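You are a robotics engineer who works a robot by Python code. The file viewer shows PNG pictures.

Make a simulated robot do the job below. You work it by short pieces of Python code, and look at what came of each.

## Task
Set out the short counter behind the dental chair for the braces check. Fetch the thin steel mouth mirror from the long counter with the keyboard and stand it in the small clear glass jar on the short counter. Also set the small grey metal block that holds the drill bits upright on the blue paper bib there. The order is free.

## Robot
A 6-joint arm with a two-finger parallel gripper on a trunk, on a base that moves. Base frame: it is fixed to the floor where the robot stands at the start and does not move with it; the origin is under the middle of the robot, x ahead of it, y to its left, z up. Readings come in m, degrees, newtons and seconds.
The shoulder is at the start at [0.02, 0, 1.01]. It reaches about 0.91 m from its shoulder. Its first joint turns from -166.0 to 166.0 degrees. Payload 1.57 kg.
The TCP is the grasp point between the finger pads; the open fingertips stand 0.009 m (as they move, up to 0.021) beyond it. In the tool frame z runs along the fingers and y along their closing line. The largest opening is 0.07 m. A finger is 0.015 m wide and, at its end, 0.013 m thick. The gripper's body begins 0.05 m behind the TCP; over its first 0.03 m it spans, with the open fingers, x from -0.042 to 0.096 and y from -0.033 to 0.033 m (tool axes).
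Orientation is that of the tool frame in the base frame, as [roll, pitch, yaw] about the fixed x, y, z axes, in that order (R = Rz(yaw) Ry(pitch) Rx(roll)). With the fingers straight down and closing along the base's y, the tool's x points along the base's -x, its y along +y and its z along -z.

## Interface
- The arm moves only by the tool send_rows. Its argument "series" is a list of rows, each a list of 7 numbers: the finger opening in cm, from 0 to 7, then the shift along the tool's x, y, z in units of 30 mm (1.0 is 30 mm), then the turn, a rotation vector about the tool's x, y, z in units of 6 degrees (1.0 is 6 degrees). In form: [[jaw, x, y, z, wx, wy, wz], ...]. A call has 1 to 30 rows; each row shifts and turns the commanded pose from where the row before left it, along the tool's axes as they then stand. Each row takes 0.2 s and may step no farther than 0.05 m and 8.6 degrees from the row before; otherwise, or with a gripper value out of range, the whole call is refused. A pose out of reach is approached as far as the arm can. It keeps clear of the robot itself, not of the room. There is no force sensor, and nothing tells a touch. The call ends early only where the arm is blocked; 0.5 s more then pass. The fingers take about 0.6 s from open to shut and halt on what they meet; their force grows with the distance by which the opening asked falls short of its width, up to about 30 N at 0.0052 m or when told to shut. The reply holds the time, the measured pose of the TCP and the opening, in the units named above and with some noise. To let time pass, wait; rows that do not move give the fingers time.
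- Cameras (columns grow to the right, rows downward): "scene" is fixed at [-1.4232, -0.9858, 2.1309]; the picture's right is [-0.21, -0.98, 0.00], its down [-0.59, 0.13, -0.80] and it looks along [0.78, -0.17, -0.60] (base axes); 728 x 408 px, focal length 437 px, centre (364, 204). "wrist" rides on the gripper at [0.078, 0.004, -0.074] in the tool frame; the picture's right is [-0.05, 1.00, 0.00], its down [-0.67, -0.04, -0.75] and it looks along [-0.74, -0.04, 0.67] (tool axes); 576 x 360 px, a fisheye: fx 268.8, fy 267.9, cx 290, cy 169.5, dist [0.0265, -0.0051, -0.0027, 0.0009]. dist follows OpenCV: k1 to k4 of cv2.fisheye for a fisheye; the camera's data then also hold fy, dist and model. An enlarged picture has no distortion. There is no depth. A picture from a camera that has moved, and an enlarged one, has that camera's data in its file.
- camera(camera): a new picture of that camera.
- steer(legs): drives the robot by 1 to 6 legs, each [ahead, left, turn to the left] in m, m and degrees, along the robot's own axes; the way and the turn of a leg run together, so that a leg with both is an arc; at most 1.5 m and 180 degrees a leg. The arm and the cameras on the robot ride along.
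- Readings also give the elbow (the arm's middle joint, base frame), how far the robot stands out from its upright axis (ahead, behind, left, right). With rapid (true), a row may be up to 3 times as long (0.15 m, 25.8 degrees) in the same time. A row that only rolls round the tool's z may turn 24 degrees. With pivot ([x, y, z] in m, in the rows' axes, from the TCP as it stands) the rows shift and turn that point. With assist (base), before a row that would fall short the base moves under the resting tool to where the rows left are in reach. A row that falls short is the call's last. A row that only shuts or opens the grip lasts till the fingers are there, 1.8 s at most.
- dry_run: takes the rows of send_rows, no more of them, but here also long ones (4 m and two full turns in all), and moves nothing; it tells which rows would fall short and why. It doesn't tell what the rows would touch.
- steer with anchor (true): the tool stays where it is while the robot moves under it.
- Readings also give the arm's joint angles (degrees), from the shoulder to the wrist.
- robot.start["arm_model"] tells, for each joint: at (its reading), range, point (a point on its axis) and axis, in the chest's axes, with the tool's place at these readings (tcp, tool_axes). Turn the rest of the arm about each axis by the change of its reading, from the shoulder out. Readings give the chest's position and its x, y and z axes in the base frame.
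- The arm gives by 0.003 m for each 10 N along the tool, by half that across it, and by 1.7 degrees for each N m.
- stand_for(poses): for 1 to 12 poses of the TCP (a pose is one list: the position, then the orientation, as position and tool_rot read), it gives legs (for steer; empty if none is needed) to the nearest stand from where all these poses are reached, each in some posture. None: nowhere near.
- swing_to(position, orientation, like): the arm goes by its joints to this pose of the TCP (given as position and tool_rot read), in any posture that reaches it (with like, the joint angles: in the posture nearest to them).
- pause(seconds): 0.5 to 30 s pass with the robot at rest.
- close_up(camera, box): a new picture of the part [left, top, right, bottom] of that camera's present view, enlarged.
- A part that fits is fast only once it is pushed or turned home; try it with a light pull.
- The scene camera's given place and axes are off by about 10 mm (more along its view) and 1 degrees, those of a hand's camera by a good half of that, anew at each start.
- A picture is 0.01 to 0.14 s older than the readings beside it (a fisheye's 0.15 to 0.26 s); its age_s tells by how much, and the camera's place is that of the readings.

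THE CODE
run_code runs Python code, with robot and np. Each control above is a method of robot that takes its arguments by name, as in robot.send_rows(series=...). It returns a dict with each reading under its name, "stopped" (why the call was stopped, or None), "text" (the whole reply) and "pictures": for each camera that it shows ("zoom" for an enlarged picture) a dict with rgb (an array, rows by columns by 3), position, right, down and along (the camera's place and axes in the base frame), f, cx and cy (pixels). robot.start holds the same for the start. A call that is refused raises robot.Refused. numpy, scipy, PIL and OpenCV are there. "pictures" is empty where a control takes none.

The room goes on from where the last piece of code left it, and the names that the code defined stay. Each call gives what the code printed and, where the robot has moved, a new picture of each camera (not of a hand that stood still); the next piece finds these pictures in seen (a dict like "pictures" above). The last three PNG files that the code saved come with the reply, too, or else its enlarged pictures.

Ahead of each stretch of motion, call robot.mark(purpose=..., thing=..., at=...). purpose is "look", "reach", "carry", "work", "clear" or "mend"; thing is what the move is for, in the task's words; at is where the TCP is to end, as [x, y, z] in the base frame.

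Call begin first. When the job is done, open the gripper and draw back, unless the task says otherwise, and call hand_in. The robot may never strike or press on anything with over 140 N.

Request:
begin()

```text
The code runs in /workdir/runs/start0.
time: 0.0
position: [0.3686, -0.1621, 1.2086]
tool_rot: [-180.0, 0.0, 180.0]
opening: 0.0694
joint angles: [25.2, -2.2, 0.0, 93.9, 0.0, 88.3, -25.2]
elbow: [0.0429, -0.011, 1.3708]
robot x, y, heading: [0.0011, -0.0027, 0.1]
stands out: [0.419, 0.325, 0.292, 0.285]
chest position: [0.0003, -0.0002, 1.0097]
chest axes: [[1.0, 0.0, -0.0007], [0.0, 1.0, -0.0002], [0.0007, 0.0002, 1.0]]
at 0 s; pictures: scene, wrist
```

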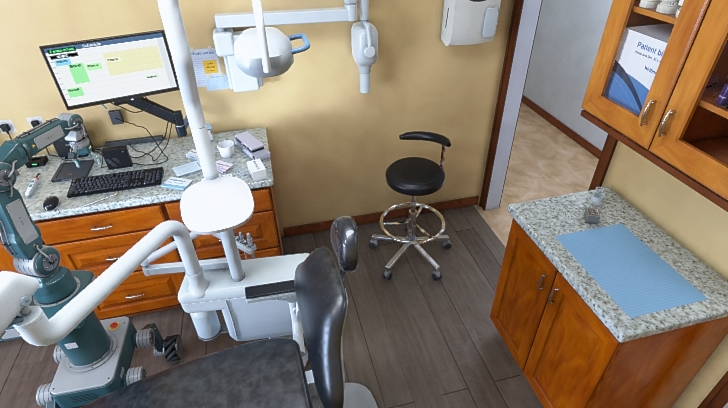

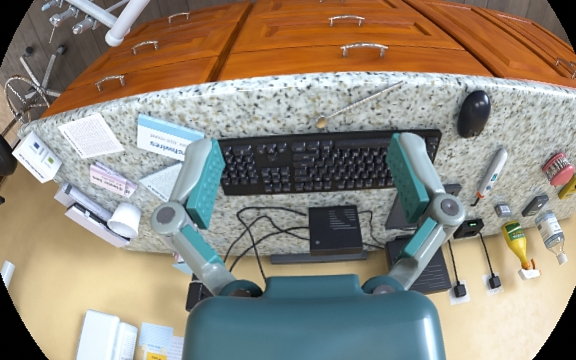

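```python
import json
print({k:(v if k!='pictures' else None) for k,v in robot.start.items()})
for k,p in robot.start['pictures'].items():
    print(k,{a:b for a,b in p.items() if a!='rgb'})
from PIL import Image
def save(p,name):
    Image.fromarray(p['rgb']).save(name)
r=robot.close_up(camera='scene',box=[0,100,280,260]); save(r['pictures']['zoom'],'a.png'); print(r['text'])
r=robot.close_up(camera='scene',box=[500,170,728,340]); save(r['pictures']['zoom'],'b.png')
r=robot.close_up(camera='wrist',box=[430,120,576,290]); save(r['pictures']['zoom'],'c.png'); print({a:b for a,b in r['pictures']['zoom'].items() if a!='rgb'})
```

```text
{'stopped': None, 'text': 'time: 0.0\nposition: [0.3686, -0.1621, 1.2086]\ntool_rot: [-180.0, 0.0, 180.0]\nopening: 0.0694\njoint angles: [25.2, -2.2, 0.0, 93.9, 0.0, 88.3, -25.2]\nelbow: [0.0429, -0.011, 1.3708]\nrobot x, y, heading: [0.0011, -0.0027, 0.1]\nstands out: [0.419, 0.325, 0.292, 0.285]\nchest position: [0.0003, -0.0002, 1.0097]\nchest axes: [[1.0, 0.0, -0.0007], [0.0, 1.0, -0.0002], [0.0007, 0.0002, 1.0]]', 'time': 0.0, 'position': [0.3686, -0.1621, 1.2086], 'tool_rot': [-180.0, 0.0, 180.0], 'opening': 0.0694, 'joint angles': [25.2, -2.2, 0.0, 93.9, 0.0, 88.3, -25.2], 'elbow': [0.0429, -0.011, 1.3708], 'robot x, y, heading': [0.0011, -0.0027, 0.1], 'stands out': [0.419, 0.325, 0.292, 0.285], 'chest position': [0.0003, -0.0002, 1.0097], 'chest axes': [[1.0, 0.0, -0.0007], [0.0, 1.0, -0.0002], [0.0007, 0.0002, 1.0]], 'pictures': None, 'arm_model': {'at': [25.18, -2.21, 0.0, 93.86, 0.05, 88.28, -25.23], 'range': [[-164.0, 164.0], [-84.0, 118.0], [0.0, 0.0], [2.0, 147.0], [-164.0, 164.0], [-115.0, 115.0], [-172.0, 172.0]], 'point': [[0.0194, -0.0002, -0.1664], [0.0193, -0.0002, 0.0011], [0.0154, 0.0015, 0.1097], [0.0408, -0.0106,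 0.3645], [0.1453, -0.0597, 0.3993], [0.3654, -0.1632, 0.3924], [0.3656, -0.1632, 0.3224]], 'axis': [[0.0007, 0.0002, -1.0], [0.4255, 0.9049, 0.0005], [0.0, 0.0, 0.0], [0.4255, 0.9049, 0.0005], [0.9046, -0.4253, -0.0282], [0.4256, 0.9049, 0.0014], [0.0023, 0.0005, -1.0]], 'slides': [False, False, False, False, False, False, False], 'tcp': [0.3658, -0.1632, 0.2013], 'tool_axes': [[-1.0, -0.0008, -0.0023], [-0.0008, 1.0, 0.0005], [0.0023, 0.0005, -1.0]]}}
scene {'position': array([-1.4232, -0.9858,  2.1309]), 'right': array([-0.2144, -0.9768,  0.    ]), 'down': array([-0.588 ,  0.1291, -0.7985]), 'along': array([ 0.7799, -0.1712, -0.602 ]), 'f': 437.4, 'cx': 364.0, 'cy': 204.0, 'age_s': 0.032}
wrist {'position': array([ 0.289, -0.159,  1.281]), 'right': array([ 5.370e-02,  9.985e-01, -2.000e-04]), 'down': array([ 0.6659, -0.0356,  0.7452]), 'along': array([ 0.7441, -0.0401, -0.6669]), 'f': 268.8, 'cx': 290.0, 'cy': 169.5, 'fy': 267.9, 'dist': array([ 0.0265, -0.0051, -0.0027,  0.0009]), 'model': 'fisheye', 'age_s': 0.198}
2.55 times; it has an f, cx and cy of its own
{'position': array([ 0.289, -0.159,  1.281]), 'right': array([ 5.370e-02,  9.985e-01, -2.000e-04]), 'down': array([ 0.6659, -0.0356,  0.7452]), 'along': array([ 0.7441, -0.0401, -0.6669]), 'f': 235.3, 'cx': 71.2, 'cy': 71.2, 'age_s': 0.198}
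at 0 s; pictures: a.png, b.png, c.png
```

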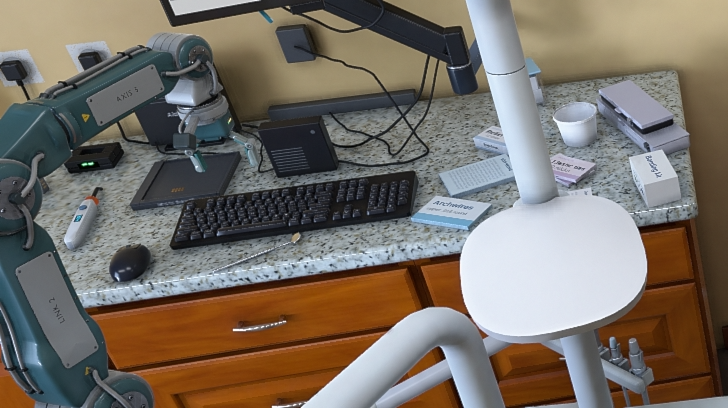

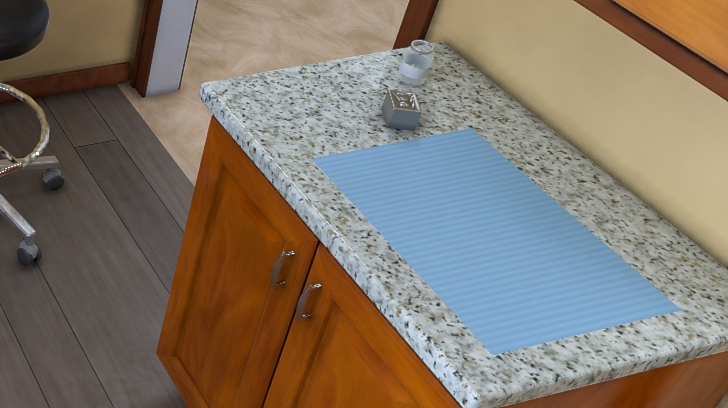

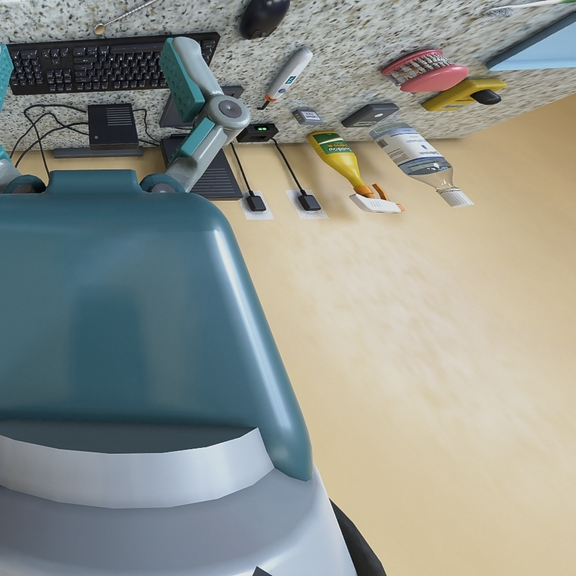

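```python
r=robot.close_up(camera='scene',box=[560,175,640,235]); save(r['pictures']['zoom'],'a.png'); zjar=r['pictures']['zoom'];print(r['text'], {a:b for a,b in zjar.items() if a!='rgb'}, zjar['rgb'].shape)
r=robot.close_up(camera='scene',box=[60,170,160,226]); save(r['pictures']['zoom'],'b.png'); zms=r['pictures']['zoom'];print(r['text'], {a:b for a,b in zms.items() if a!='rgb'}, zms['rgb'].shape)
r=robot.close_up(camera='wrist',box=[300,60,420,145]); save(r['pictures']['zoom'],'c.png'); zmw=r['pictures']['zoom']; print(r['text'],{a:b for a,b in r['pictures']['zoom'].items() if a!='rgb'}, zmw['rgb'].shape)
```

```text
6.80 times; it has an f, cx and cy of its own {'position': array([-1.4232, -0.9858,  2.1309]), 'right': array([-0.2144, -0.9768,  0.    ]), 'down': array([-0.588 ,  0.1291, -0.7985]), 'along': array([ 0.7799, -0.1712, -0.602 ]), 'f': 2974.6, 'cx': -1240.8, 'cy': 197.2, 'age_s': 0.032} (408, 728, 3)
7.28 times; it has an f, cx and cy of its own {'position': array([-1.4232, -0.9858,  2.1309]), 'right': array([-0.2144, -0.9768,  0.    ]), 'down': array([-0.588 ,  0.1291, -0.7985]), 'along': array([ 0.7799, -0.1712, -0.602 ]), 'f': 3184.6, 'cx': 2213.1, 'cy': 247.7, 'age_s': 0.032} (408, 728, 3)
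4.15 times; it has an f, cx and cy of its own {'position': array([ 0.289, -0.159,  1.281]), 'right': array([ 5.370e-02,  9.985e-01, -2.000e-04]), 'down': array([ 0.6659, -0.0356,  0.7452]), 'along': array([ 0.7441, -0.0401, -0.6669]), 'f': 1115.9, 'cx': -42.0, 'cy': 599.9, 'age_s': 0.198} (576, 576, 3)
at 0 s; pictures: a.png, b.png, c.png
```

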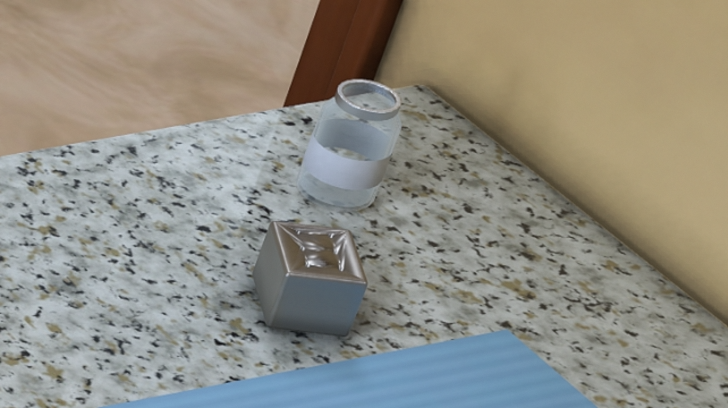

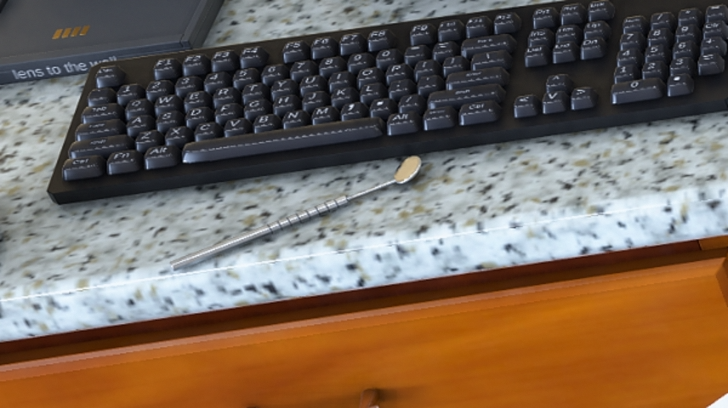

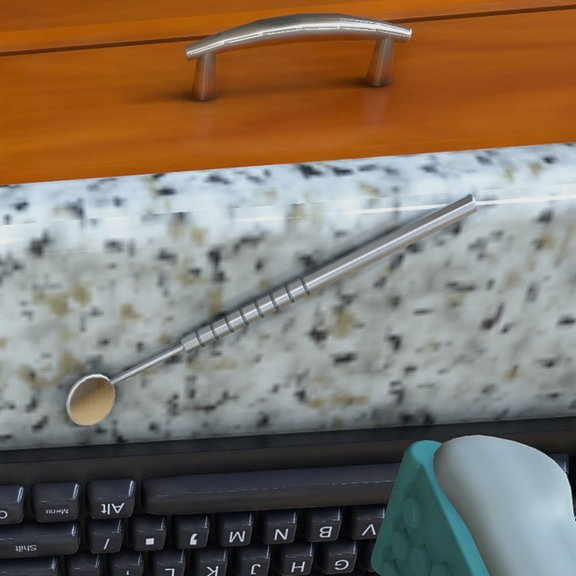

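```python
r=robot.close_up(camera='wrist',box=[485,192,521,228]); save(r['pictures']['zoom'],'a.png'); zb=r['pictures']['zoom']; print(r['text'],{a:b for a,b in zb.items() if a!='rgb'})
r=robot.close_up(camera='wrist',box=[480,170,570,240]); save(r['pictures']['zoom'],'b.png'); zb2=r['pictures']['zoom']; print(r['text'],{a:b for a,b in zb2.items() if a!='rgb'})
r=robot.close_up(camera='scene',box=[0,135,90,215]); save(r['pictures']['zoom'],'c.png'); zb3=r['pictures']['zoom']; print(r['text'],{a:b for a,b in zb3.items() if a!='rgb'})
```

```text
7.63 times; it has an f, cx and cy of its own {'position': array([ 0.289, -0.159,  1.281]), 'right': array([ 5.370e-02,  9.985e-01, -2.000e-04]), 'down': array([ 0.6659, -0.0356,  0.7452]), 'along': array([ 0.7441, -0.0401, -0.6669]), 'f': 2050.7, 'cx': -1792.4, 'cy': -116.5, 'age_s': 0.198}
2.49 times; it has an f, cx and cy of its own {'position': array([ 0.289, -0.159,  1.281]), 'right': array([ 5.370e-02,  9.985e-01, -2.000e-04]), 'down': array([ 0.6659, -0.0356,  0.7452]), 'along': array([ 0.7441, -0.0401, -0.6669]), 'f': 669.6, 'cx': -562.9, 'cy': 143.2, 'age_s': 0.198}
5.10 times; it has an f, cx and cy of its own {'position': array([-1.4232, -0.9858,  2.1309]), 'right': array([-0.2144, -0.9768,  0.    ]), 'down': array([-0.588 ,  0.1291, -0.7985]), 'along': array([ 0.7799, -0.1712, -0.602 ]), 'f': 2230.9, 'cx': 1856.4, 'cy': 351.9, 'age_s': 0.032}
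at 0 s; pictures: a.png, b.png, c.png
```

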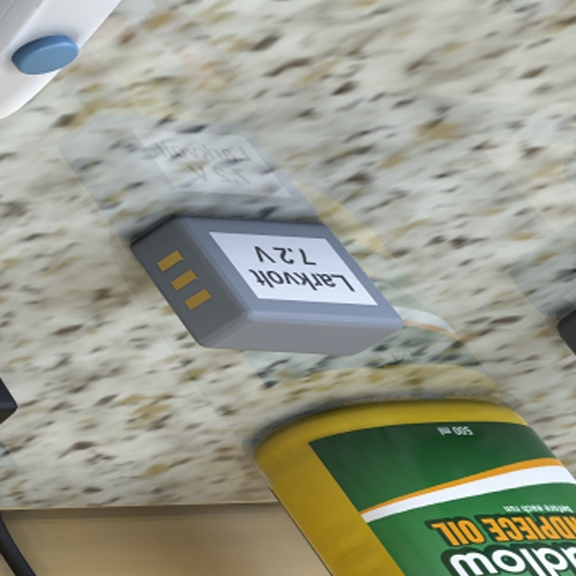

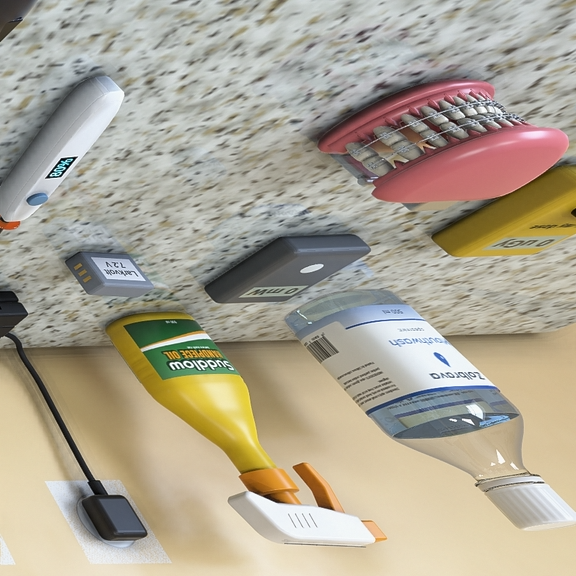

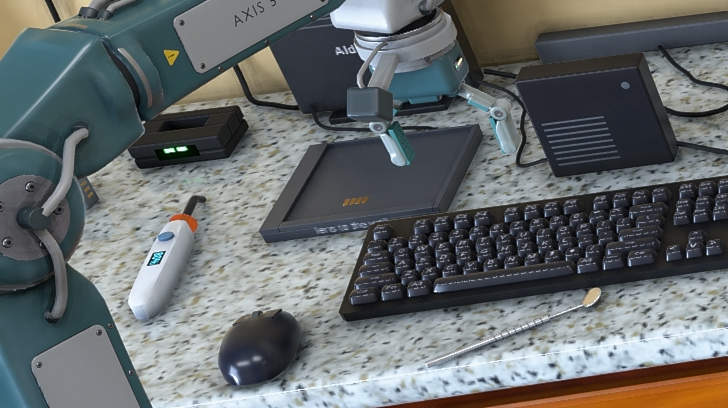

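```python
import cv2
from scipy.spatial.transform import Rotation as Rot
np.set_printoptions(precision=4,suppress=True)
def ray(p,u,v):
    if p.get('model')=='fisheye':
        K=np.array([[p['f'],0,p['cx']],[0,p['fy'],p['cy']],[0,0,1.]])
        xy=cv2.fisheye.undistortPoints(np.array([[[u,v]]],float),K,np.array(p['dist'],float))[0,0]
    else:
        xy=[(u-p['cx'])/p['f'],(v-p['cy'])/p['f']]
    d=xy[0]*np.array(p['right'])+xy[1]*np.array(p['down'])+np.array(p['along'])
    return np.array(p['position'],float),d/np.linalg.norm(d)
def onz(p,u,v,z):
    o,d=ray(p,u,v); return o+d*(z-o[2])/d[2]
def tri(*obs):
    A=np.zeros((3,3));b=np.zeros(3);rs=[]
    for p,u,v in obs:
        o,d=ray(p,u,v);M=np.eye(3)-np.outer(d,d);A+=M;b+=M@o;rs.append((o,M))
    x=np.linalg.solve(A,b)
    return x,[round(float(np.linalg.norm(M@(x-o))),4) for o,M in rs]
def proj(p,X):
    d=np.array(X,float)-np.array(p['position'])
    c=np.array([d@p['right'],d@p['down'],d@p['along']])
    if p.get('model')=='fisheye':
        r=np.hypot(c[0],c[1]);th=np.arctan2(r,c[2]);k=p['dist']
        td=th*(1+k[0]*th**2+k[1]*th**4+k[2]*th**6+k[3]*th**8)
        return np.array([p['cx']+p['f']*td*c[0]/r,p['cy']+p['fy']*td*c[1]/r])
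    return np.array([p['cx']+p['f']*c[0]/c[2],p['cy']+p['f']*c[1]/c[2]])
S=robot.start['pictures']['scene'];W0=robot.start['pictures']['wrist']
print('head',tri((zms,408,169),(zmw,91,399)))
print('end',tri((zms,173,266),(zmw,474,203)))
print('neck',tri((zms,349,198),(zmw,184,346)))
for n,uv in dict(wall1=(285,236),wall2=(478,204),cab_bl=(491,320),cab_br=(540,400),stool=(412,255),stool_w1=(387,277),stool_w2=(437,278),stool_w3=(373,244),stool_w4=(447,247),unit=(207,335),chairbase=(378,400),longcab=(283,258),robotw=(150,345)).items():
    print(n,onz(S,*uv,0))
for z in (0.8,0.85,0.9):
  print(z)
  for n,uv in dict(c1=(508,207),c2=(606,186),c3=(622,337),c4=(728,312),bib1=(556,236),bib2=(622,223),bib3=(707,298),bib4=(631,317),lc=(272,181),lc2=(266,128)).items():
    print(n,onz(S,*uv,z))
r=robot.close_up(camera='scene',box=[0,200,370,408]); save(r['pictures']['zoom'],'a.png'); zs1=r['pictures']['zoom']
r=robot.close_up(camera='scene',box=[200,120,560,408]); save(r['pictures']['zoom'],'b.png'); zs2=r['pictures']['zoom']
r=robot.close_up(camera='wrist',box=[0,0,200,160]); save(r['pictures']['zoom'],'c.png'); zw1=r['pictures']['zoom']
```

```text
head (array([ 0.6783, -0.1106,  0.7915]), [0.005, 0.005])
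end (array([0.5558, 0.0283, 0.8195]), [0.0265, 0.0265])
neck (array([ 0.653 , -0.0682,  0.7867]), [0.012, 0.012])
wall1 [ 1.0794 -0.9385  0.    ]
wall2 [ 1.1396 -2.4929  0.    ]
cab_bl [ 0.0477 -2.0871  0.    ]
cab_br [-0.4682 -2.1101  0.    ]
stool [ 0.6853 -1.7931  0.    ]
stool_w1 [ 0.52   -1.5684  0.    ]
stool_w2 [ 0.4404 -1.8889  0.    ]
stool_w3 [ 0.8551 -1.5524  0.    ]
stool_w4 [ 0.7106 -2.0626  0.    ]
unit [ 0.3014 -0.4333  0.    ]
chairbase [-0.2919 -1.3069  0.    ]
longcab [ 0.8489 -0.9079  0.    ]
robotw [ 0.3007 -0.1221  0.    ]
0.8
c1 [ 0.122  -2.0635  0.8   ]
c2 [ 0.1797 -2.6623  0.8   ]
c3 [-0.6754 -2.1014  0.8   ]
c4 [-0.6633 -2.5716  0.8   ]
bib1 [-0.1279 -2.1759  0.8   ]
bib2 [-0.1107 -2.5363  0.8   ]
bib3 [-0.5881 -2.5504  0.8   ]
bib4 [-0.6047 -2.1946  0.8   ]
lc [ 0.6109 -0.9205  0.8   ]
lc2 [ 1.2489 -0.9133  0.8   ]
0.85
c1 [ 0.0639 -2.023   0.85  ]
c2 [ 0.1195 -2.5994  0.85  ]
c3 [-0.7035 -2.0594  0.85  ]
c4 [-0.6919 -2.512   0.85  ]
bib1 [-0.1765 -2.1311  0.85  ]
bib2 [-0.16   -2.4781  0.85  ]
bib3 [-0.6195 -2.4916  0.85  ]
bib4 [-0.6354 -2.1492  0.85  ]
lc [ 0.5345 -0.923   0.85  ]
lc2 [ 1.1485 -0.9161  0.85  ]
0.9
c1 [ 0.0059 -1.9825  0.9   ]
c2 [ 0.0593 -2.5364  0.9   ]
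c3 [-0.7316 -2.0175  0.9   ]
c4 [-0.7204 -2.4524  0.9   ]
bib1 [-0.2252 -2.0864  0.9   ]
bib2 [-0.2093 -2.4198  0.9   ]
bib3 [-0.6509 -2.4328  0.9   ]
bib4 [-0.6662 -2.1037  0.9   ]
lc [ 0.4581 -0.9254  0.9   ]
lc2 [ 1.0481 -0.9188  0.9   ]
at 0 s; pictures: a.png, b.png, c.png
```

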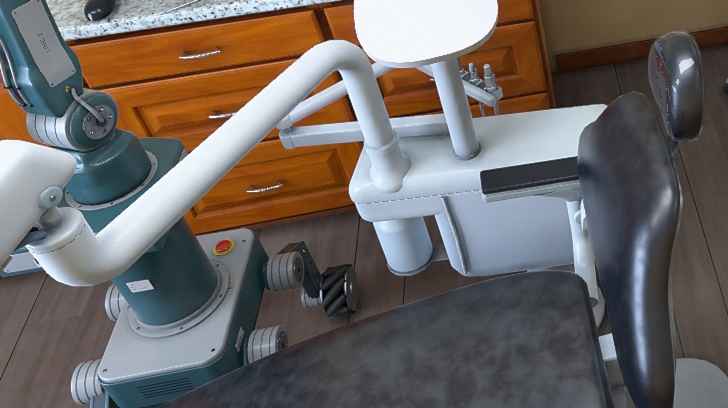

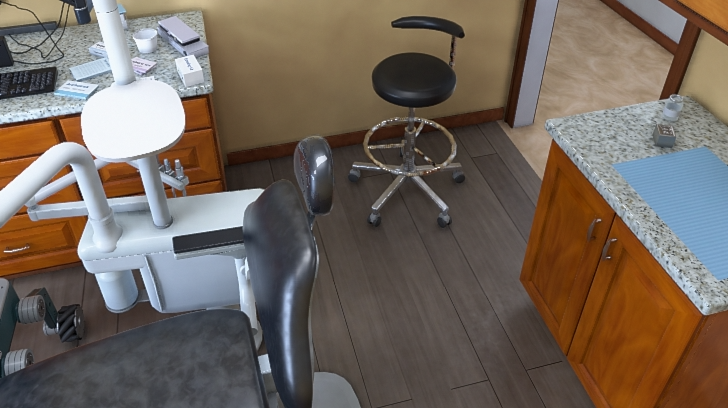

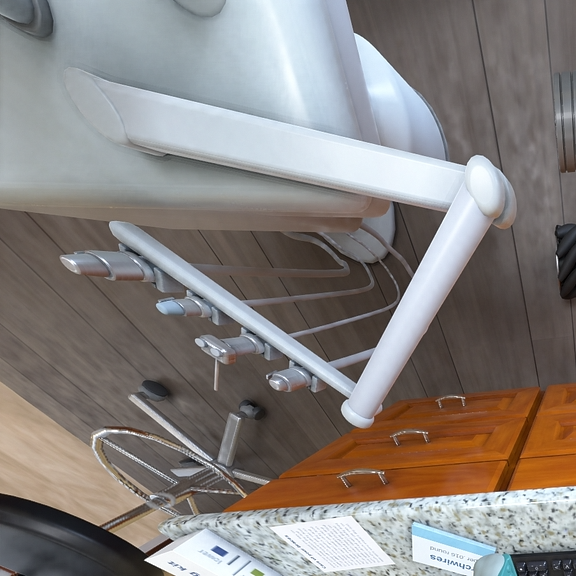

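```python
for z in (0.80,0.83,0.86,0.89):
    h=onz(zmw,91,399,z);e=onz(zmw,474,203,z);n=onz(zmw,184,346,z)
    k1=onz(W0,218,139,z+0.01);k2=onz(W0,441,130,z+0.01)
    print(z,h,n,e,np.linalg.norm(h-e),np.degrees(np.arctan2(*(n-e)[1::-1])),'kb',np.linalg.norm(k1-k2))
print('tcp in scene',proj(S,[0.3686,-0.1621,1.2086]),proj(zb3,[0.3686,-0.1621,1.2086]))
state={'p':np.array(robot.start['position']),'R':Rot.from_euler('xyz',robot.start['tool_rot'],degrees=True),'jaw':7.0}
def upd(r):
    state['p']=np.array(r['position']);state['R']=Rot.from_euler('xyz',r['tool_rot'],degrees=True);state['last']=r
def RfromXZ(x,z):
    z=np.array(z,float);z/=np.linalg.norm(z);x=np.array(x,float);x-=z*(x@z);x/=np.linalg.norm(x)
    return Rot.from_matrix(np.c_[x,np.cross(z,x),z])
def rows_from(poses,jaws,p0=None,R0=None):
    p=state['p'] if p0 is None else p0;R=state['R'] if R0 is None else R0;rows=[]
    for (q,Q),j in zip(poses,jaws):
        s=R.inv().apply(q-p)/0.03;w=(R.inv()*Q).as_rotvec(degrees=True)/6
        rows.append([float(j)]+[float(a) for a in s]+[float(a) for a in w]);p,R=q,Q
    return rows
def ease(n):
    v=np.ones(n)
    if n>=4: v[0]=v[-1]=0.5
    if n>=8: v[0]=v[-1]=0.35;v[1]=v[-2]=0.75
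    return np.cumsum(v)/v.sum()
def line(p1,R1,jaw=None,vmax=0.04,wmax=7.5,p0=None,R0=None,ctrl=None,j0=None):
    p0=state['p'] if p0 is None else p0;R0=state['R'] if R0 is None else R0
    j0=state['jaw'] if j0 is None else j0; jaw=j0 if jaw is None else jaw
    p1=np.array(p1,float);rv=(R0.inv()*R1).as_rotvec()
    for n in range(1,200):
        t=ease(n)
        if ctrl is None: P=[p0+(p1-p0)*a for a in t]
        else: P=[(1-a)**2*p0+2*a*(1-a)*np.array(ctrl)+a*a*p1 for a in t]
        st=np.linalg.norm(np.diff([p0]+P,axis=0),axis=1).max();dt=np.diff(np.r_[0,t]).max()
        if st<=vmax and np.degrees(np.linalg.norm(rv))*dt<=wmax: break
    return [(P[i],R0*Rot.from_rotvec(rv*t[i])) for i in range(n)],[j0+(jaw-j0)*a for a in t]
def show(r):
    print(r['text'])
def send(poses,jaws,**kw):
    rows=rows_from(poses,jaws)
    r=robot.send_rows(series=rows,**kw);upd(r);state['jaw']=jaws[-1];return r
ang=np.radians(-65)
Rg=RfromXZ([np.cos(ang),np.sin(ang),0],[0,0,-1])
ps,js=line([0.58,-0.04,1.0],Rg,jaw=3.0)
print(len(ps)); r=robot.dry_run(series=rows_from(ps,js)); print(r)
```

```text
0.8 [ 0.6676 -0.1078  0.8   ] [ 0.636  -0.0611  0.8   ] [0.5636 0.0651 0.8   ] 0.20178515497325736 -60.161347342941816 kb 0.5477520757455306
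0.83 [ 0.644 -0.111  0.83 ] [ 0.6144 -0.0672  0.83  ] [0.5465 0.0511 0.83  ] 0.1891998022722227 -60.1613473429418 kb 0.5128634085005924
0.86 [ 0.6204 -0.1142  0.86  ] [ 0.5927 -0.0733  0.86  ] [0.5293 0.0372 0.86  ] 0.17661444957118788 -60.16134734294176 kb 0.4779747412556542
0.89 [ 0.5968 -0.1174  0.89  ] [ 0.5711 -0.0794  0.89  ] [0.5122 0.0232 0.89  ] 0.16402909687015313 -60.16134734294179 kb 0.44308607401071576
tcp in scene [ 76.988  153.1088] [392.5337  92.3363]
18
{'stopped': None, 'text': 'every row is in reach', 'every row is in reach': '', 'pictures': {}}
at 0 s; pictures: scene, wrist
```

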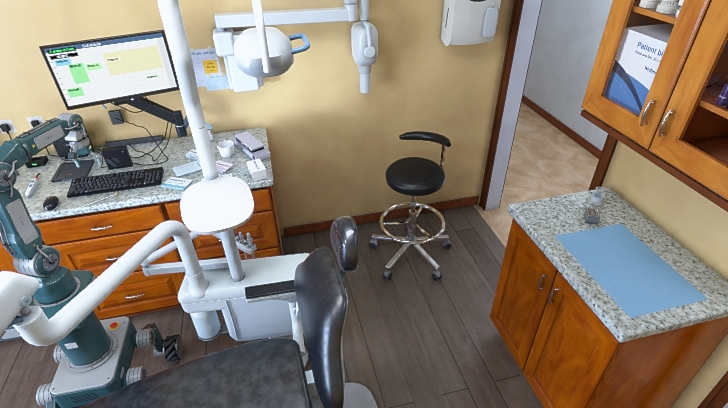

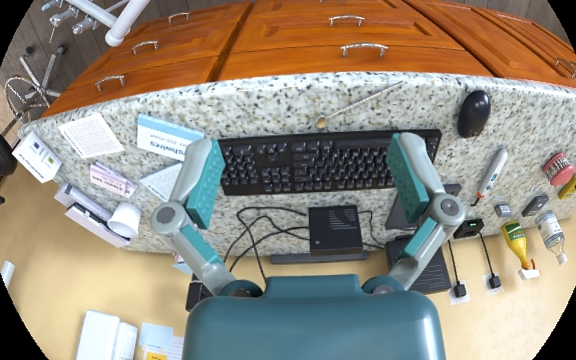

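```python
ang=np.radians(-60.2)
Rg=RfromXZ([np.cos(ang),np.sin(ang),0],[0,0,-1])
hov=[0.570,-0.092,1.01]
robot.mark(purpose='reach',thing='steel mouth mirror',at=[0.555,-0.05,0.91])
ps,js=line(hov,Rg,jaw=3.0,wmax=8.4,ctrl=[0.52,-0.12,1.15])
r=send(ps,js);show(r)
W1=robot.camera(camera='wrist')['pictures']['wrist'];print({a:b for a,b in W1.items() if a!='rgb'})
st1=dict(state)
```

```text
time: 5.0
position: [0.5684, -0.0913, 1.0112]
tool_rot: [-179.8, 0.0, -60.2]
opening: 0.0295
joint angles: [9.7, 29.0, 0.0, 83.9, 0.2, 66.9, -129.6]
elbow: [0.2258, -0.0349, 1.3107]
joints allow a turn about the tool's z of: [300.0, -40.0]
robot x, y, heading: [0.0011, -0.0027, 0.1]
stands out: [0.626, 0.324, 0.292, 0.285]
chest position: [0.0014, 0.0004, 1.0089]
chest axes: [[1.0, 0.0, -0.0014], [0.0, 1.0, -0.0003], [0.0014, 0.0003, 1.0]]
{'position': array([ 0.6023, -0.1626,  1.0842]), 'right': array([-0.8925, -0.451 , -0.0023]), 'down': array([-0.3022,  0.5943,  0.7453]), 'along': array([-0.3347,  0.6659, -0.6668]), 'f': 268.8, 'cx': 290.0, 'cy': 169.5, 'fy': 267.9, 'dist': array([ 0.0265, -0.0051, -0.0027,  0.0009]), 'model': 'fisheye', 'age_s': 0.199}
at 5 s; pictures: scene, wrist
```

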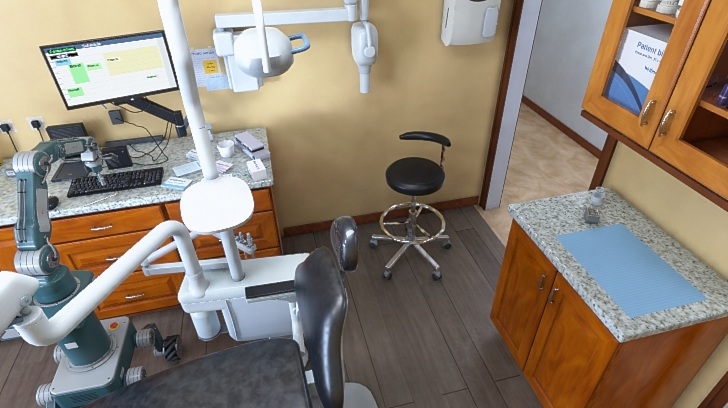

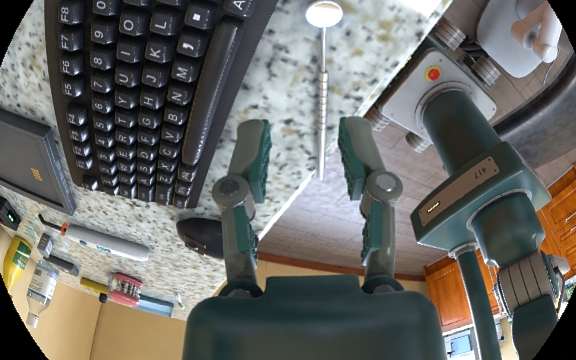

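```python
def zoom(cam,box,name):
    r=robot.close_up(camera=cam,box=box);z=r['pictures']['zoom'];save(z,name);print(name,r['text'],z['f'],z['cx'],z['cy'],z['position'],z['along']);return z
z1a=zoom('wrist',[270,0,375,105],'a.png')
z1b=zoom('wrist',[270,90,375,195],'b.png')
z1c=zoom('wrist',[380,0,576,200],'c.png')
```

```text
a.png 4.23 times; it has an f, cx and cy of its own 1136.8 122.5 855.2 [ 0.6023 -0.1626  1.0842] [-0.3347  0.6659 -0.6668]
b.png 5.18 times; it has an f, cx and cy of its own 1392.3 107.5 438.4 [ 0.6023 -0.1626  1.0842] [-0.3347  0.6659 -0.6668]
c.png 0.92 times; it has an f, cx and cy of its own 247.3 45.6 530.1 [ 0.6023 -0.1626  1.0842] [-0.3347  0.6659 -0.6668]
at 5 s; pictures: a.png, b.png, c.png
```

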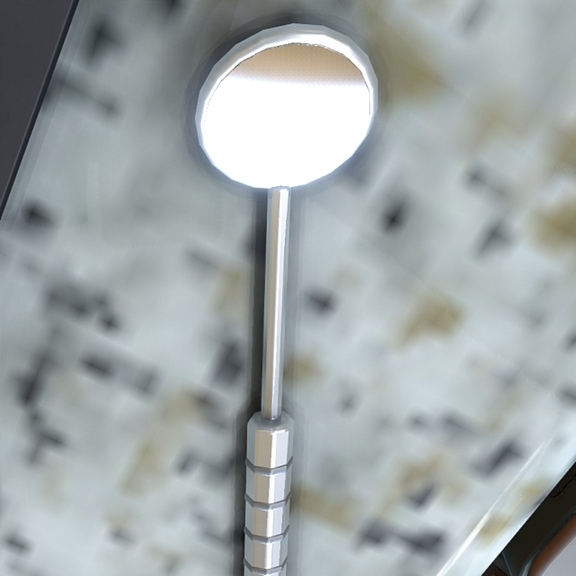

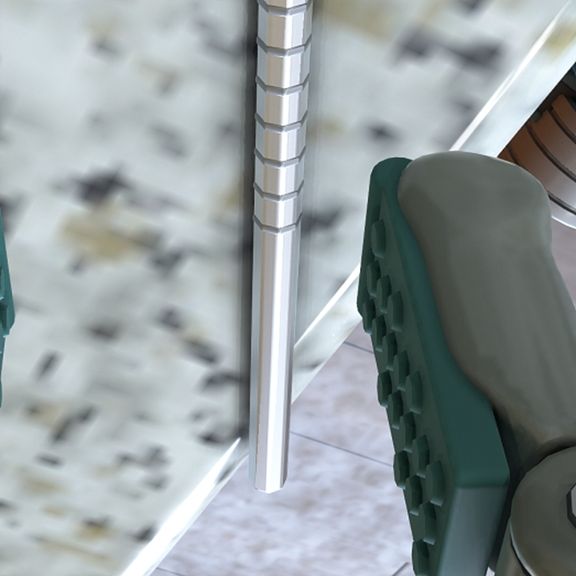

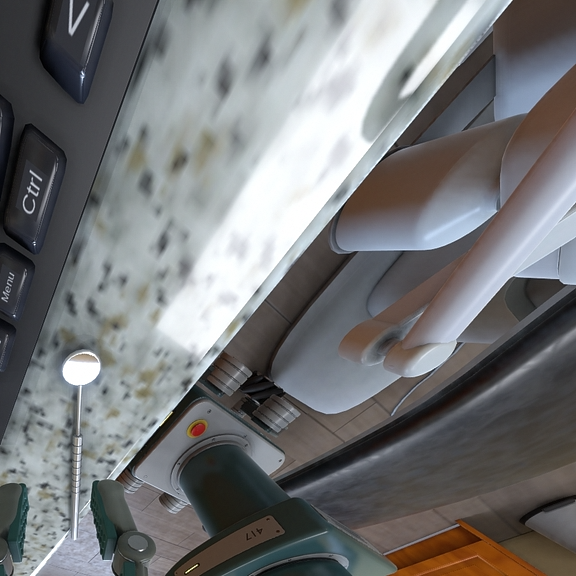

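```python
print('head',tri((zmw,91,399),(z1a,287,106)))
print('neck/head',tri((zmw,112,383),(z1a,279,187)))
print('neck',tri((zmw,184,346),(z1a,271,422)))
print('lastring',tri((zmw,306,286),(z1b,277,229)))
print('end',tri((zmw,474,203),(z1b,269,487)))
def projN(p,X):
    d=X-np.array(p['position']);c=np.stack([d@p['right'],d@p['down'],d@p['along']],-1)
    if p.get('model')=='fisheye':
        r=np.hypot(c[...,0],c[...,1])+1e-9;th=np.arctan2(r,c[...,2]);k=p['dist']
        td=th*(1+k[0]*th**2+k[1]*th**4+k[2]*th**6+k[3]*th**8)
        u=p['cx']+p['f']*td*c[...,0]/r;v=p['cy']+p['fy']*td*c[...,1]/r
        u[th>1.45]=-1
        return u,v
    u=p['cx']+p['f']*c[...,0]/c[...,2];v=p['cy']+p['f']*c[...,1]/c[...,2];u[c[...,2]<=0]=-1
    return u,v
def ortho(p,z,xr,yr,res):
    # picture up = +x, picture left = +y
    xs=np.arange(xr[1],xr[0],-res);ys=np.arange(yr[1],yr[0],-res)
    X,Y=np.meshgrid(xs,ys,indexing='ij');P=np.stack([X,Y,np.full_like(X,z)],-1)
    u,v=projN(p,P)
    return cv2.remap(p['rgb'],u.astype('f4'),v.astype('f4'),cv2.INTER_LINEAR)
xr=(0.48,0.66);yr=(-0.16,0.06)
a=ortho(zmw,0.88,xr,yr,0.0004);b=ortho(z1a,0.88,xr,yr,0.0004);c=ortho(z1b,0.88,xr,yr,0.0004)
b=np.where(b.sum(-1,keepdims=True)>0,b,c)
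Image.fromarray(np.hstack([a,b])).save('a.png')
```

```text
head (array([ 0.5666, -0.1277,  0.9268]), [0.0064, 0.0064])
neck/head (array([ 0.5618, -0.1191,  0.923 ]), [0.0062, 0.0062])
neck (array([ 0.5454, -0.0918,  0.9224]), [0.0058, 0.0058])
lastring (array([ 0.5203, -0.0492,  0.9233]), [0.005, 0.005])
end (array([0.4898, 0.0024, 0.9239]), [0.0049, 0.0049])
at 5 s; pictures: a.png
```

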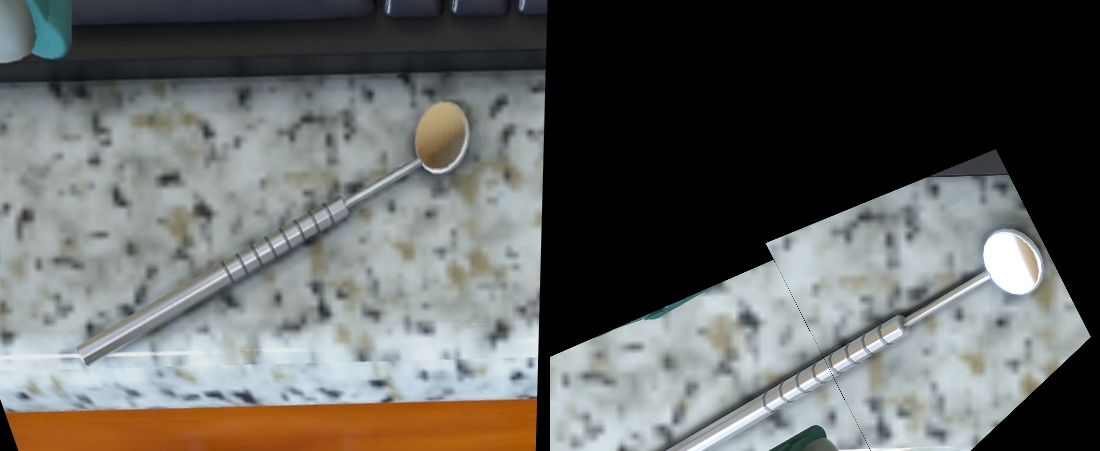

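```python
z1f=zoom('wrist',[225,95,385,215],'a.png')
z1k=zoom('wrist',[150,0,330,180],'b.png')
z1o=zoom('wrist',[0,200,150,340],'c.png')
```

```text
a.png 3.40 times; it has an f, cx and cy of its own 914.8 230.7 342.1 [ 0.6023 -0.1626  1.0842] [-0.3347  0.6659 -0.6668]
b.png 2.52 times; it has an f, cx and cy of its own 677.5 454.8 546.9 [ 0.6023 -0.1626  1.0842] [-0.3347  0.6659 -0.6668]
c.png 1.06 times; it has an f, cx and cy of its own 285.2 611.4 -35.7 [ 0.6023 -0.1626  1.0842] [-0.3347  0.6659 -0.6668]
at 5 s; pictures: a.png, b.png, c.png
```

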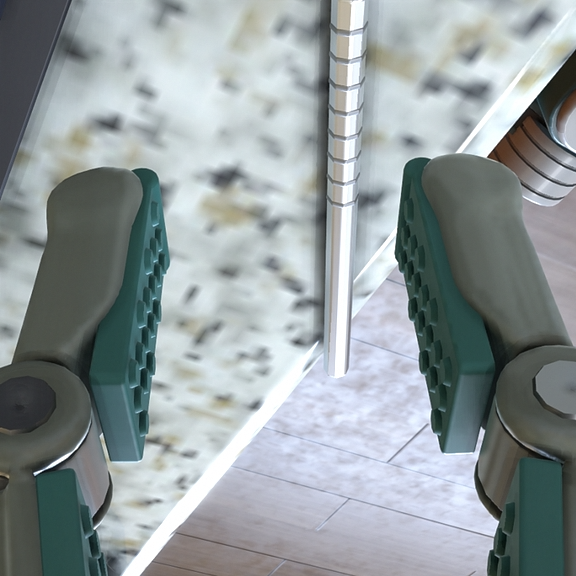

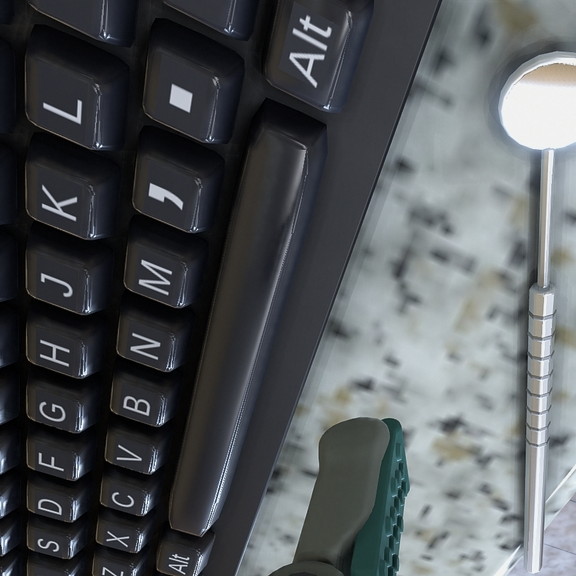

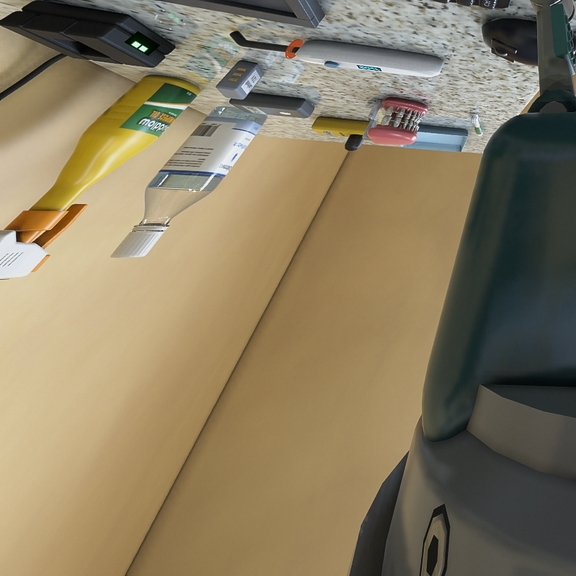

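```python
from scipy.optimize import least_squares
def match_plane(pa,pb,z,xr,yr,res=0.0004,win=22,srch=45,step=22,thr=0.75,maska=None):
    a=ortho(pa,z,xr,yr,res);b=ortho(pb,z,xr,yr,res)
    va=a.sum(-1)>0;vb=b.sum(-1)>0
    def f(i):
        g=cv2.cvtColor(i,cv2.COLOR_RGB2GRAY).astype('f4');return cv2.GaussianBlur(g,(0,0),1.5)
    ga,gb=f(a),f(b);out=[]
    for i in range(win,a.shape[0]-win,step):
        for j in range(win,a.shape[1]-win,step):
            if not va[i-win:i+win+1,j-win:j+win+1].all():continue
            i0,i1=max(0,i-win-srch),min(a.shape[0],i+win+srch+1);j0,j1=max(0,j-win-srch),min(a.shape[1],j+win+srch+1)
            m=cv2.matchTemplate(gb[i0:i1,j0:j1],ga[i-win:i+win+1,j-win:j+win+1],cv2.TM_CCOEFF_NORMED)
            _,mx,_,(x,y)=cv2.minMaxLoc(m)
            if mx<thr or x==0 or y==0 or x==m.shape[1]-1 or y==m.shape[0]-1:continue
            dx=0.5*(m[y,x-1]-m[y,x+1])/(m[y,x-1]-2*m[y,x]+m[y,x+1]);dy=0.5*(m[y-1,x]-m[y+1,x])/(m[y-1,x]-2*m[y,x]+m[y+1,x])
            ii,jj=i0+y+win,j0+x+win
            if not vb[ii-win:ii+win+1,jj-win:jj+win+1].all():continue
            A=np.array([xr[1]-i*res,yr[1]-j*res,z]);B=np.array([xr[1]-(ii+dy)*res,yr[1]-(jj+dx)*res,z])
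            out.append((proj(pa,A),proj(pb,B),A,B-A,mx))
    return out,a,b
xr=(0.47,0.61);yr=(-0.17,0.06)
G=[]
for pb in (z1a,z1b,z1f,z1k):
    m,a,b=match_plane(zmw,pb,0.918,xr,yr,thr=0.8)
    print(len(m))
    for q in m: print('  ',q[2][:2],q[3][:2]*1000,round(q[4],2))
    G+=[(zmw,q[0],pb,q[1],q[2],q[3]) for q in m]
Image.fromarray(np.hstack([a,b])).save('a.png')
```

```text
4 -0.1072] [ -3.0384 -11.8416] 0.81
   [ 0.5484 -0.116 ] [ -3.7183 -11.8494] 0.84
   [ 0.5484 -0.1248] [ -3.7584 -12.1202] 0.86
   [ 0.5396 -0.0984] [ -3.08  -11.938] 0.99
   [ 0.5396 -0.1072] [ -3.0512 -12.151 ] 0.98
   [ 0.5396 -0.116 ] [ -3.0885 -12.0495] 0.98
   [ 0.5308 -0.0808] [ -4.4844 -12.669 ] 0.85
   [ 0.5308 -0.0896] [ -3.1405 -11.9757] 0.98
   [ 0.5308 -0.0984] [ -3.1145 -11.9572] 1.0
   [ 0.5308 -0.1072] [ -3.0722 -12.1615] 0.96
   [ 0.522  -0.0896] [ -3.1694 -12.0016] 0.99
   [ 0.522  -0.0984] [ -3.2343 -11.9352] 0.99
   [ 0.5132 -0.0896] [ -3.2415 -11.9662] 0.98
24
   [ 0.5484 -0.0368] [ -3.3788 -11.8395] 1.0
   [ 0.5484 -0.0456] [ -3.3704 -11.8642] 0.98
   [ 0.5484 -0.0544] [ -3.4065 -12.033 ] 0.88
   [ 0.5396 -0.0104] [ -3.5937 -11.8037] 0.99
   [ 0.5396 -0.0192] [ -3.4594 -11.8376] 1.0
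   [ 0.5396 -0.028 ] [ -3.455  -11.8238] 0.99
   [ 0.5396 -0.0368] [ -3.5362 -11.8929] 0.98
   [0.5308 0.0072] [ -3.5957 -11.7183] 1.0
   [ 0.5308 -0.0016] [ -3.5455 -11.8115] 0.99
   [ 0.5308 -0.0104] [ -3.4906 -11.715 ] 0.99
   [ 0.5308 -0.0192] [ -3.4498 -11.8164] 0.97
   [0.522  0.0248] [ -3.709  -11.7234] 1.0
   [0.522 0.016] [ -3.671 -11.682] 1.0
   [0.522  0.0072] [ -3.6555 -11.6468] 1.0
   [ 0.522  -0.0016] [ -3.827  -11.8406] 0.97
   [ 0.522  -0.0104] [ -3.5642 -11.5827] 0.86
   [0.5132 0.0336] [ -3.8398 -11.6276] 1.0
   [0.5132 0.0248] [ -3.7396 -11.6694] 1.0
   [0.5132 0.016 ] [ -3.7663 -11.7971] 0.99
   [0.5132 0.0072] [ -3.7527 -11.6341] 0.95
   [ 0.5132 -0.028 ] [  5.6425 -13.9151] 0.81
   [ 0.5132 -0.072 ] [ -2.9123 -11.8225] 0.92
   [0.5044 0.0336] [ -2.2418 -11.53  ] 0.91
   [0.5044 0.0248] [ -2.166  -12.0155] 0.85
48
   [ 0.5924 -0.0368] [ -5.2267 -13.0746] 0.97
   [ 0.5924 -0.0456] [ -5.7304 -11.7798] 0.96
   [ 0.5924 -0.0632] [-5.4693 12.4421] 0.95
   [ 0.5836 -0.0368] [ -3.2781 -11.9906] 0.99
   [ 0.5836 -0.0456] [ -3.2224 -12.0094] 1.0
   [ 0.5748 -0.0368] [ -3.1989 -12.0641] 0.99
   [ 0.5748 -0.0456] [ -3.2469 -11.9515] 1.0
   [ 0.5748 -0.0544] [ -3.1617 -11.9549] 1.0
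   [ 0.566  -0.0368] [ -3.2659 -12.4444] 0.95
   [ 0.566  -0.0456] [ -3.2566 -11.9778] 1.0
   [ 0.566  -0.0544] [ -3.2097 -11.9836] 1.0
   [ 0.5572 -0.0368] [ -3.6363 -12.2679] 0.97
   [ 0.5572 -0.0456] [ -3.3272 -11.905 ] 1.0
   [ 0.5572 -0.0544] [ -3.2315 -11.9445] 0.99
   [ 0.5572 -0.0632] [ -3.2173 -12.0985] 0.97
   [ 0.5484 -0.028 ] [ -3.3969 -11.8794] 1.0
   [ 0.5484 -0.0368] [ -3.3403 -11.8846] 1.0
   [ 0.5484 -0.0456] [ -3.348  -11.8966] 0.98
   [ 0.5484 -0.0544] [ -3.6037 -12.1277] 0.87
   [ 0.5396 -0.0016] [ -3.9758 -12.3122] 0.89
   [ 0.5396 -0.0104] [ -3.5585 -11.8572] 0.99
   [ 0.5396 -0.0192] [ -3.4321 -11.8761] 1.0
   [ 0.5396 -0.028 ] [ -3.4182 -11.8666] 0.99
   [ 0.5396 -0.0368] [ -3.4761 -11.9228] 0.98
   [0.5308 0.0248] [ -4.1535 -12.3298] 0.87
   [0.5308 0.016 ] [ -3.6352 -11.8127] 1.0
   [0.5308 0.0072] [ -3.5575 -11.7917] 0.99
   [ 0.5308 -0.0016] [ -3.5152 -11.8646] 0.99
   [ 0.5308 -0.0104] [ -3.466  -11.7655] 0.99
   [ 0.5308 -0.0192] [ -3.4312 -11.8561] 0.97
   [0.522  0.0336] [ -3.7679 -11.7582] 0.99
   [0.522  0.0248] [ -3.6629 -11.7874] 0.99
   [0.522 0.016] [ -3.6187 -11.7529] 1.0
   [0.522  0.0072] [ -3.6065 -11.7146] 1.0
   [ 0.522  -0.0016] [ -3.7941 -11.9559] 0.98
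   [ 0.522  -0.0104] [ -3.5789 -11.6341] 0.86
   [ 0.522 -0.072] [ -3.3828 -11.8944] 0.99
   [ 0.522  -0.0808] [ -3.3504 -11.9178] 0.99
   [0.5132 0.0336] [ -3.7913 -11.67  ] 1.0
   [0.5132 0.0248] [ -3.6981 -11.7329] 1.0
   [0.5132 0.016 ] [ -3.7062 -11.8545] 0.99
   [0.5132 0.0072] [ -3.7258 -11.6958] 0.95
   [ 0.5132 -0.028 ] [  5.5011 -13.7907] 0.82
   [ 0.5132 -0.072 ] [ -2.9371 -11.8672] 0.93
   [ 0.5132 -0.0808] [ -3.3111 -11.8981] 0.99
   [0.5044 0.0336] [ -2.3962 -11.5941] 0.92
   [0.5044 0.0248] [ -2.3318 -11.811 ] 0.86
   [0.5044 0.016 ] [ -2.8987 -12.2747] 0.8
93
   [ 0.6012 -0.0192] [ -6.5594 -13.2348] 0.94
   [ 0.6012 -0.028 ] [ -6.3771 -12.3545] 0.96
   [ 0.6012 -0.0368] [-6.4212 -9.1879] 0.97
   [ 0.6012 -0.0456] [-6.67   -2.1677] 0.93
   [ 0.6012 -0.0544] [-7.0153 12.8924] 0.94
   [ 0.6012 -0.0632] [-6.8087 15.1188] 0.96
   [ 0.6012 -0.072 ] [ -6.0549 -12.0807] 0.94
   [ 0.6012 -0.0808] [ -6.3219 -12.2797] 0.96
   [ 0.6012 -0.0896] [-6.9006  7.8606] 0.96
   [ 0.6012 -0.0984] [-6.5114  2.5463] 0.95
   [ 0.6012 -0.1072] [-6.6475  2.7893] 0.92
   [ 0.6012 -0.116 ] [-6.8569  0.5352] 0.89
   [ 0.6012 -0.1248] [-6.9323 15.9115] 0.93
   [ 0.6012 -0.1336] [-6.8536 17.5662] 0.96
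   [0.5924 0.0512] [ -4.6832 -11.9062] 0.98
   [0.5924 0.0424] [ -4.8959 -12.0048] 0.98
   [0.5924 0.0336] [-6.0958  4.2125] 0.98
   [0.5924 0.0248] [ -5.3494 -13.634 ] 0.98
   [0.5924 0.016 ] [ -4.4182 -12.6745] 0.98
   [0.5924 0.0072] [ -4.21   -12.2166] 0.98
   [ 0.5924 -0.0016] [ -4.335  -11.7232] 0.96
   [ 0.5924 -0.0104] [ -3.9693 -11.9374] 0.96
   [ 0.5924 -0.0192] [ -4.0067 -12.1348] 0.96
   [ 0.5924 -0.028 ] [ -4.6283 -12.6631] 0.97
   [ 0.5924 -0.0368] [ -5.1642 -12.9805] 0.98
   [ 0.5924 -0.0456] [ -5.627  -11.7619] 0.96
   [ 0.5924 -0.0544] [ -5.2472 -11.8401] 0.95
   [ 0.5924 -0.0632] [-5.5925 -9.9198] 0.97
   [ 0.5924 -0.072 ] [-6.8765 10.8839] 0.95
   [ 0.5924 -0.0808] [-7.1486  9.8865] 0.97
   [ 0.5924 -0.0896] [ -4.1475 -12.1845] 0.93
   [ 0.5924 -0.0984] [ -4.4053 -12.5999] 0.96
   [ 0.5924 -0.1072] [ -4.0837 -12.5469] 0.94
   [ 0.5924 -0.116 ] [2.1647 5.4016] 0.86
   [ 0.5924 -0.1248] [-6.3036 15.1855] 0.85
   [0.5836 0.0512] [ -1.03   -13.2678] 0.96
   [0.5836 0.0424] [ -2.8351 -12.3132] 0.92
   [0.5836 0.0336] [ -1.5253 -12.5708] 0.86
   [0.5836 0.0248] [ -1.0247 -11.4163] 0.91
   [0.5836 0.016 ] [-0.4968 -9.8171] 0.92
   [0.5836 0.0072] [ 0.3438 -0.0696] 0.83
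   [ 0.5836 -0.0104] [ 5.2844 14.7196] 0.81
   [ 0.5836 -0.0368] [ -3.279  -12.0095] 1.0
   [ 0.5836 -0.0456] [ -3.1812 -11.997 ] 1.0
   [ 0.5836 -0.0544] [ -3.098  -11.9995] 1.0
   [ 0.5836 -0.0632] [ -3.0508 -11.9363] 1.0
   [ 0.5836 -0.072 ] [ -3.023  -11.9792] 0.99
   [ 0.5836 -0.0808] [ -2.999  -11.9828] 0.99
   [ 0.5836 -0.0896] [ -2.9069 -12.0167] 0.99
   [ 0.5836 -0.0984] [ -2.748  -12.0522] 0.99
   [ 0.5748 -0.0104] [ 5.8881 14.7762] 0.83
   [ 0.5748 -0.0192] [ 10.6915 -12.8143] 0.84
   [ 0.5748 -0.0368] [ -3.1488 -12.0855] 0.99
   [ 0.5748 -0.0456] [ -3.1984 -11.9521] 1.0
   [ 0.5748 -0.0544] [ -3.1021 -11.9752] 1.0
   [ 0.5748 -0.0632] [ -3.0422 -11.9403] 1.0
   [ 0.5748 -0.072 ] [ -3.0295 -11.9613] 1.0
   [ 0.5748 -0.0808] [ -3.0123 -12.0049] 1.0
   [ 0.5748 -0.0896] [ -2.9809 -11.9662] 1.0
   [ 0.5748 -0.0984] [ -2.8964 -12.0601] 0.93
   [ 0.5748 -0.116 ] [-16.4354  16.8337] 0.85
   [ 0.566  -0.0368] [ -3.209  -12.4479] 0.95
   [ 0.566  -0.0456] [ -3.2069 -11.9703] 1.0
   [ 0.566  -0.0544] [ -3.1709 -11.9695] 1.0
   [ 0.566  -0.0632] [ -3.1102 -11.9534] 1.0
   [ 0.566 -0.072] [ -3.0898 -11.9893] 0.99
   [ 0.566  -0.0808] [ -3.191  -12.0226] 1.0
   [ 0.566  -0.0896] [ -2.992  -11.7391] 0.83
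   [ 0.5572 -0.0368] [ -3.5826 -12.2778] 0.97
   [ 0.5572 -0.0456] [ -3.2706 -11.9225] 1.0
   [ 0.5572 -0.0544] [ -3.1947 -11.9466] 0.99
   [ 0.5572 -0.0632] [ -3.1726 -12.1261] 0.97
   [ 0.5572 -0.072 ] [ -4.8209 -12.9108] 0.85
   [ 0.5484 -0.028 ] [ -3.3423 -11.9004] 1.0
   [ 0.5484 -0.0368] [ -3.2819 -11.9017] 1.0
   [ 0.5484 -0.0456] [ -3.2948 -11.9021] 0.98
   [ 0.5484 -0.0544] [ -3.636  -12.1441] 0.89
   [ 0.5396 -0.0016] [ -3.9173 -12.325 ] 0.89
   [ 0.5396 -0.0104] [ -3.4794 -11.8867] 0.99
   [ 0.5396 -0.0192] [ -3.36   -11.8851] 1.0
   [ 0.5396 -0.028 ] [ -3.3511 -11.8409] 0.99
   [ 0.5396 -0.0368] [ -3.3819 -11.9185] 0.98
   [0.5308 0.016 ] [ -3.5576 -11.8601] 1.0
   [0.5308 0.0072] [ -3.5134 -11.851 ] 0.99
   [ 0.5308 -0.0016] [ -3.4479 -11.8903] 0.99
   [ 0.5308 -0.0104] [ -3.3465 -11.8199] 0.99
   [ 0.5308 -0.0192] [ -3.3673 -11.9432] 0.97
   [0.522 0.016] [ -3.6254 -11.8317] 1.0
   [0.522  0.0072] [ -3.5168 -11.7963] 1.0
   [ 0.522  -0.0016] [ -3.714 -11.971] 0.98
   [ 0.522  -0.0104] [ -3.4701 -11.6387] 0.87
   [0.5132 0.0072] [ -3.6398 -11.7441] 0.96
   [ 0.5132 -0.028 ] [  5.6565 -13.5444] 0.82
at 5 s; pictures: a.png
```

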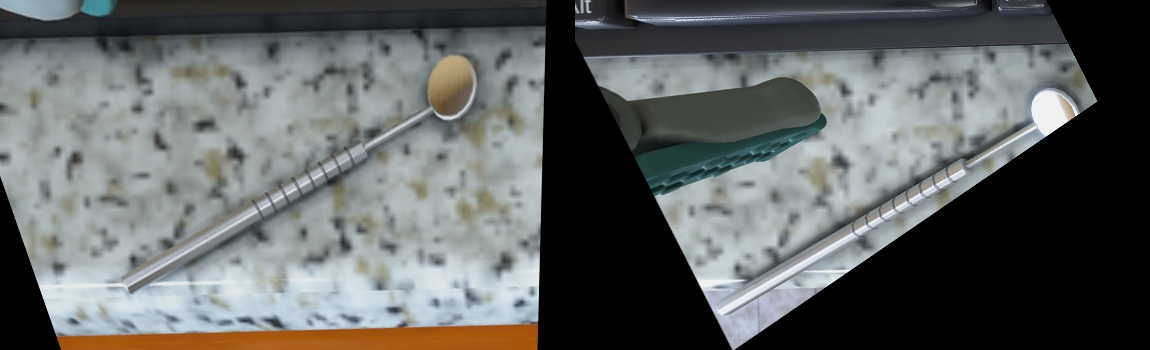

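```python
def crop(p,box,s,name=None,grid=True):
    im=Image.fromarray(p['rgb'] if isinstance(p,dict) else p).crop(box);im=im.resize((int(im.width*s),int(im.height*s)),Image.BICUBIC)
    if grid:
        from PIL import ImageDraw
        d=ImageDraw.Draw(im);st=10 if s>=5 else (20 if s>=2.5 else 50)
        for x in range((box[0]//st+1)*st,box[2],st):
            X=(x-box[0]+.5)*s;d.line([X,0,X,8],fill='red');d.text((X+2,8),str(x),fill='red')
        for y in range((box[1]//st+1)*st,box[3],st):
            Y=(y-box[1]+.5)*s;d.line([0,Y,8,Y],fill='red');d.text((10,Y-5),str(y),fill='red')
    if name: im.save(name)
    return im
crop(W0,(170,120,450,240),4,'a.png')
z1l=zoom('wrist',[235,110,285,210],'b.png')
z1r=zoom('wrist',[325,110,375,210],'c.png')
```

```text
b.png 5.60 times; it has an f, cx and cy of its own 1504.4 460.2 343.8 [ 0.6023 -0.1626  1.0842] [-0.3347  0.6659 -0.6668]
c.png 5.49 times; it has an f, cx and cy of its own 1477.0 -53.8 343.9 [ 0.6023 -0.1626  1.0842] [-0.3347  0.6659 -0.6668]
at 5 s; pictures: a.png, b.png, c.png
```

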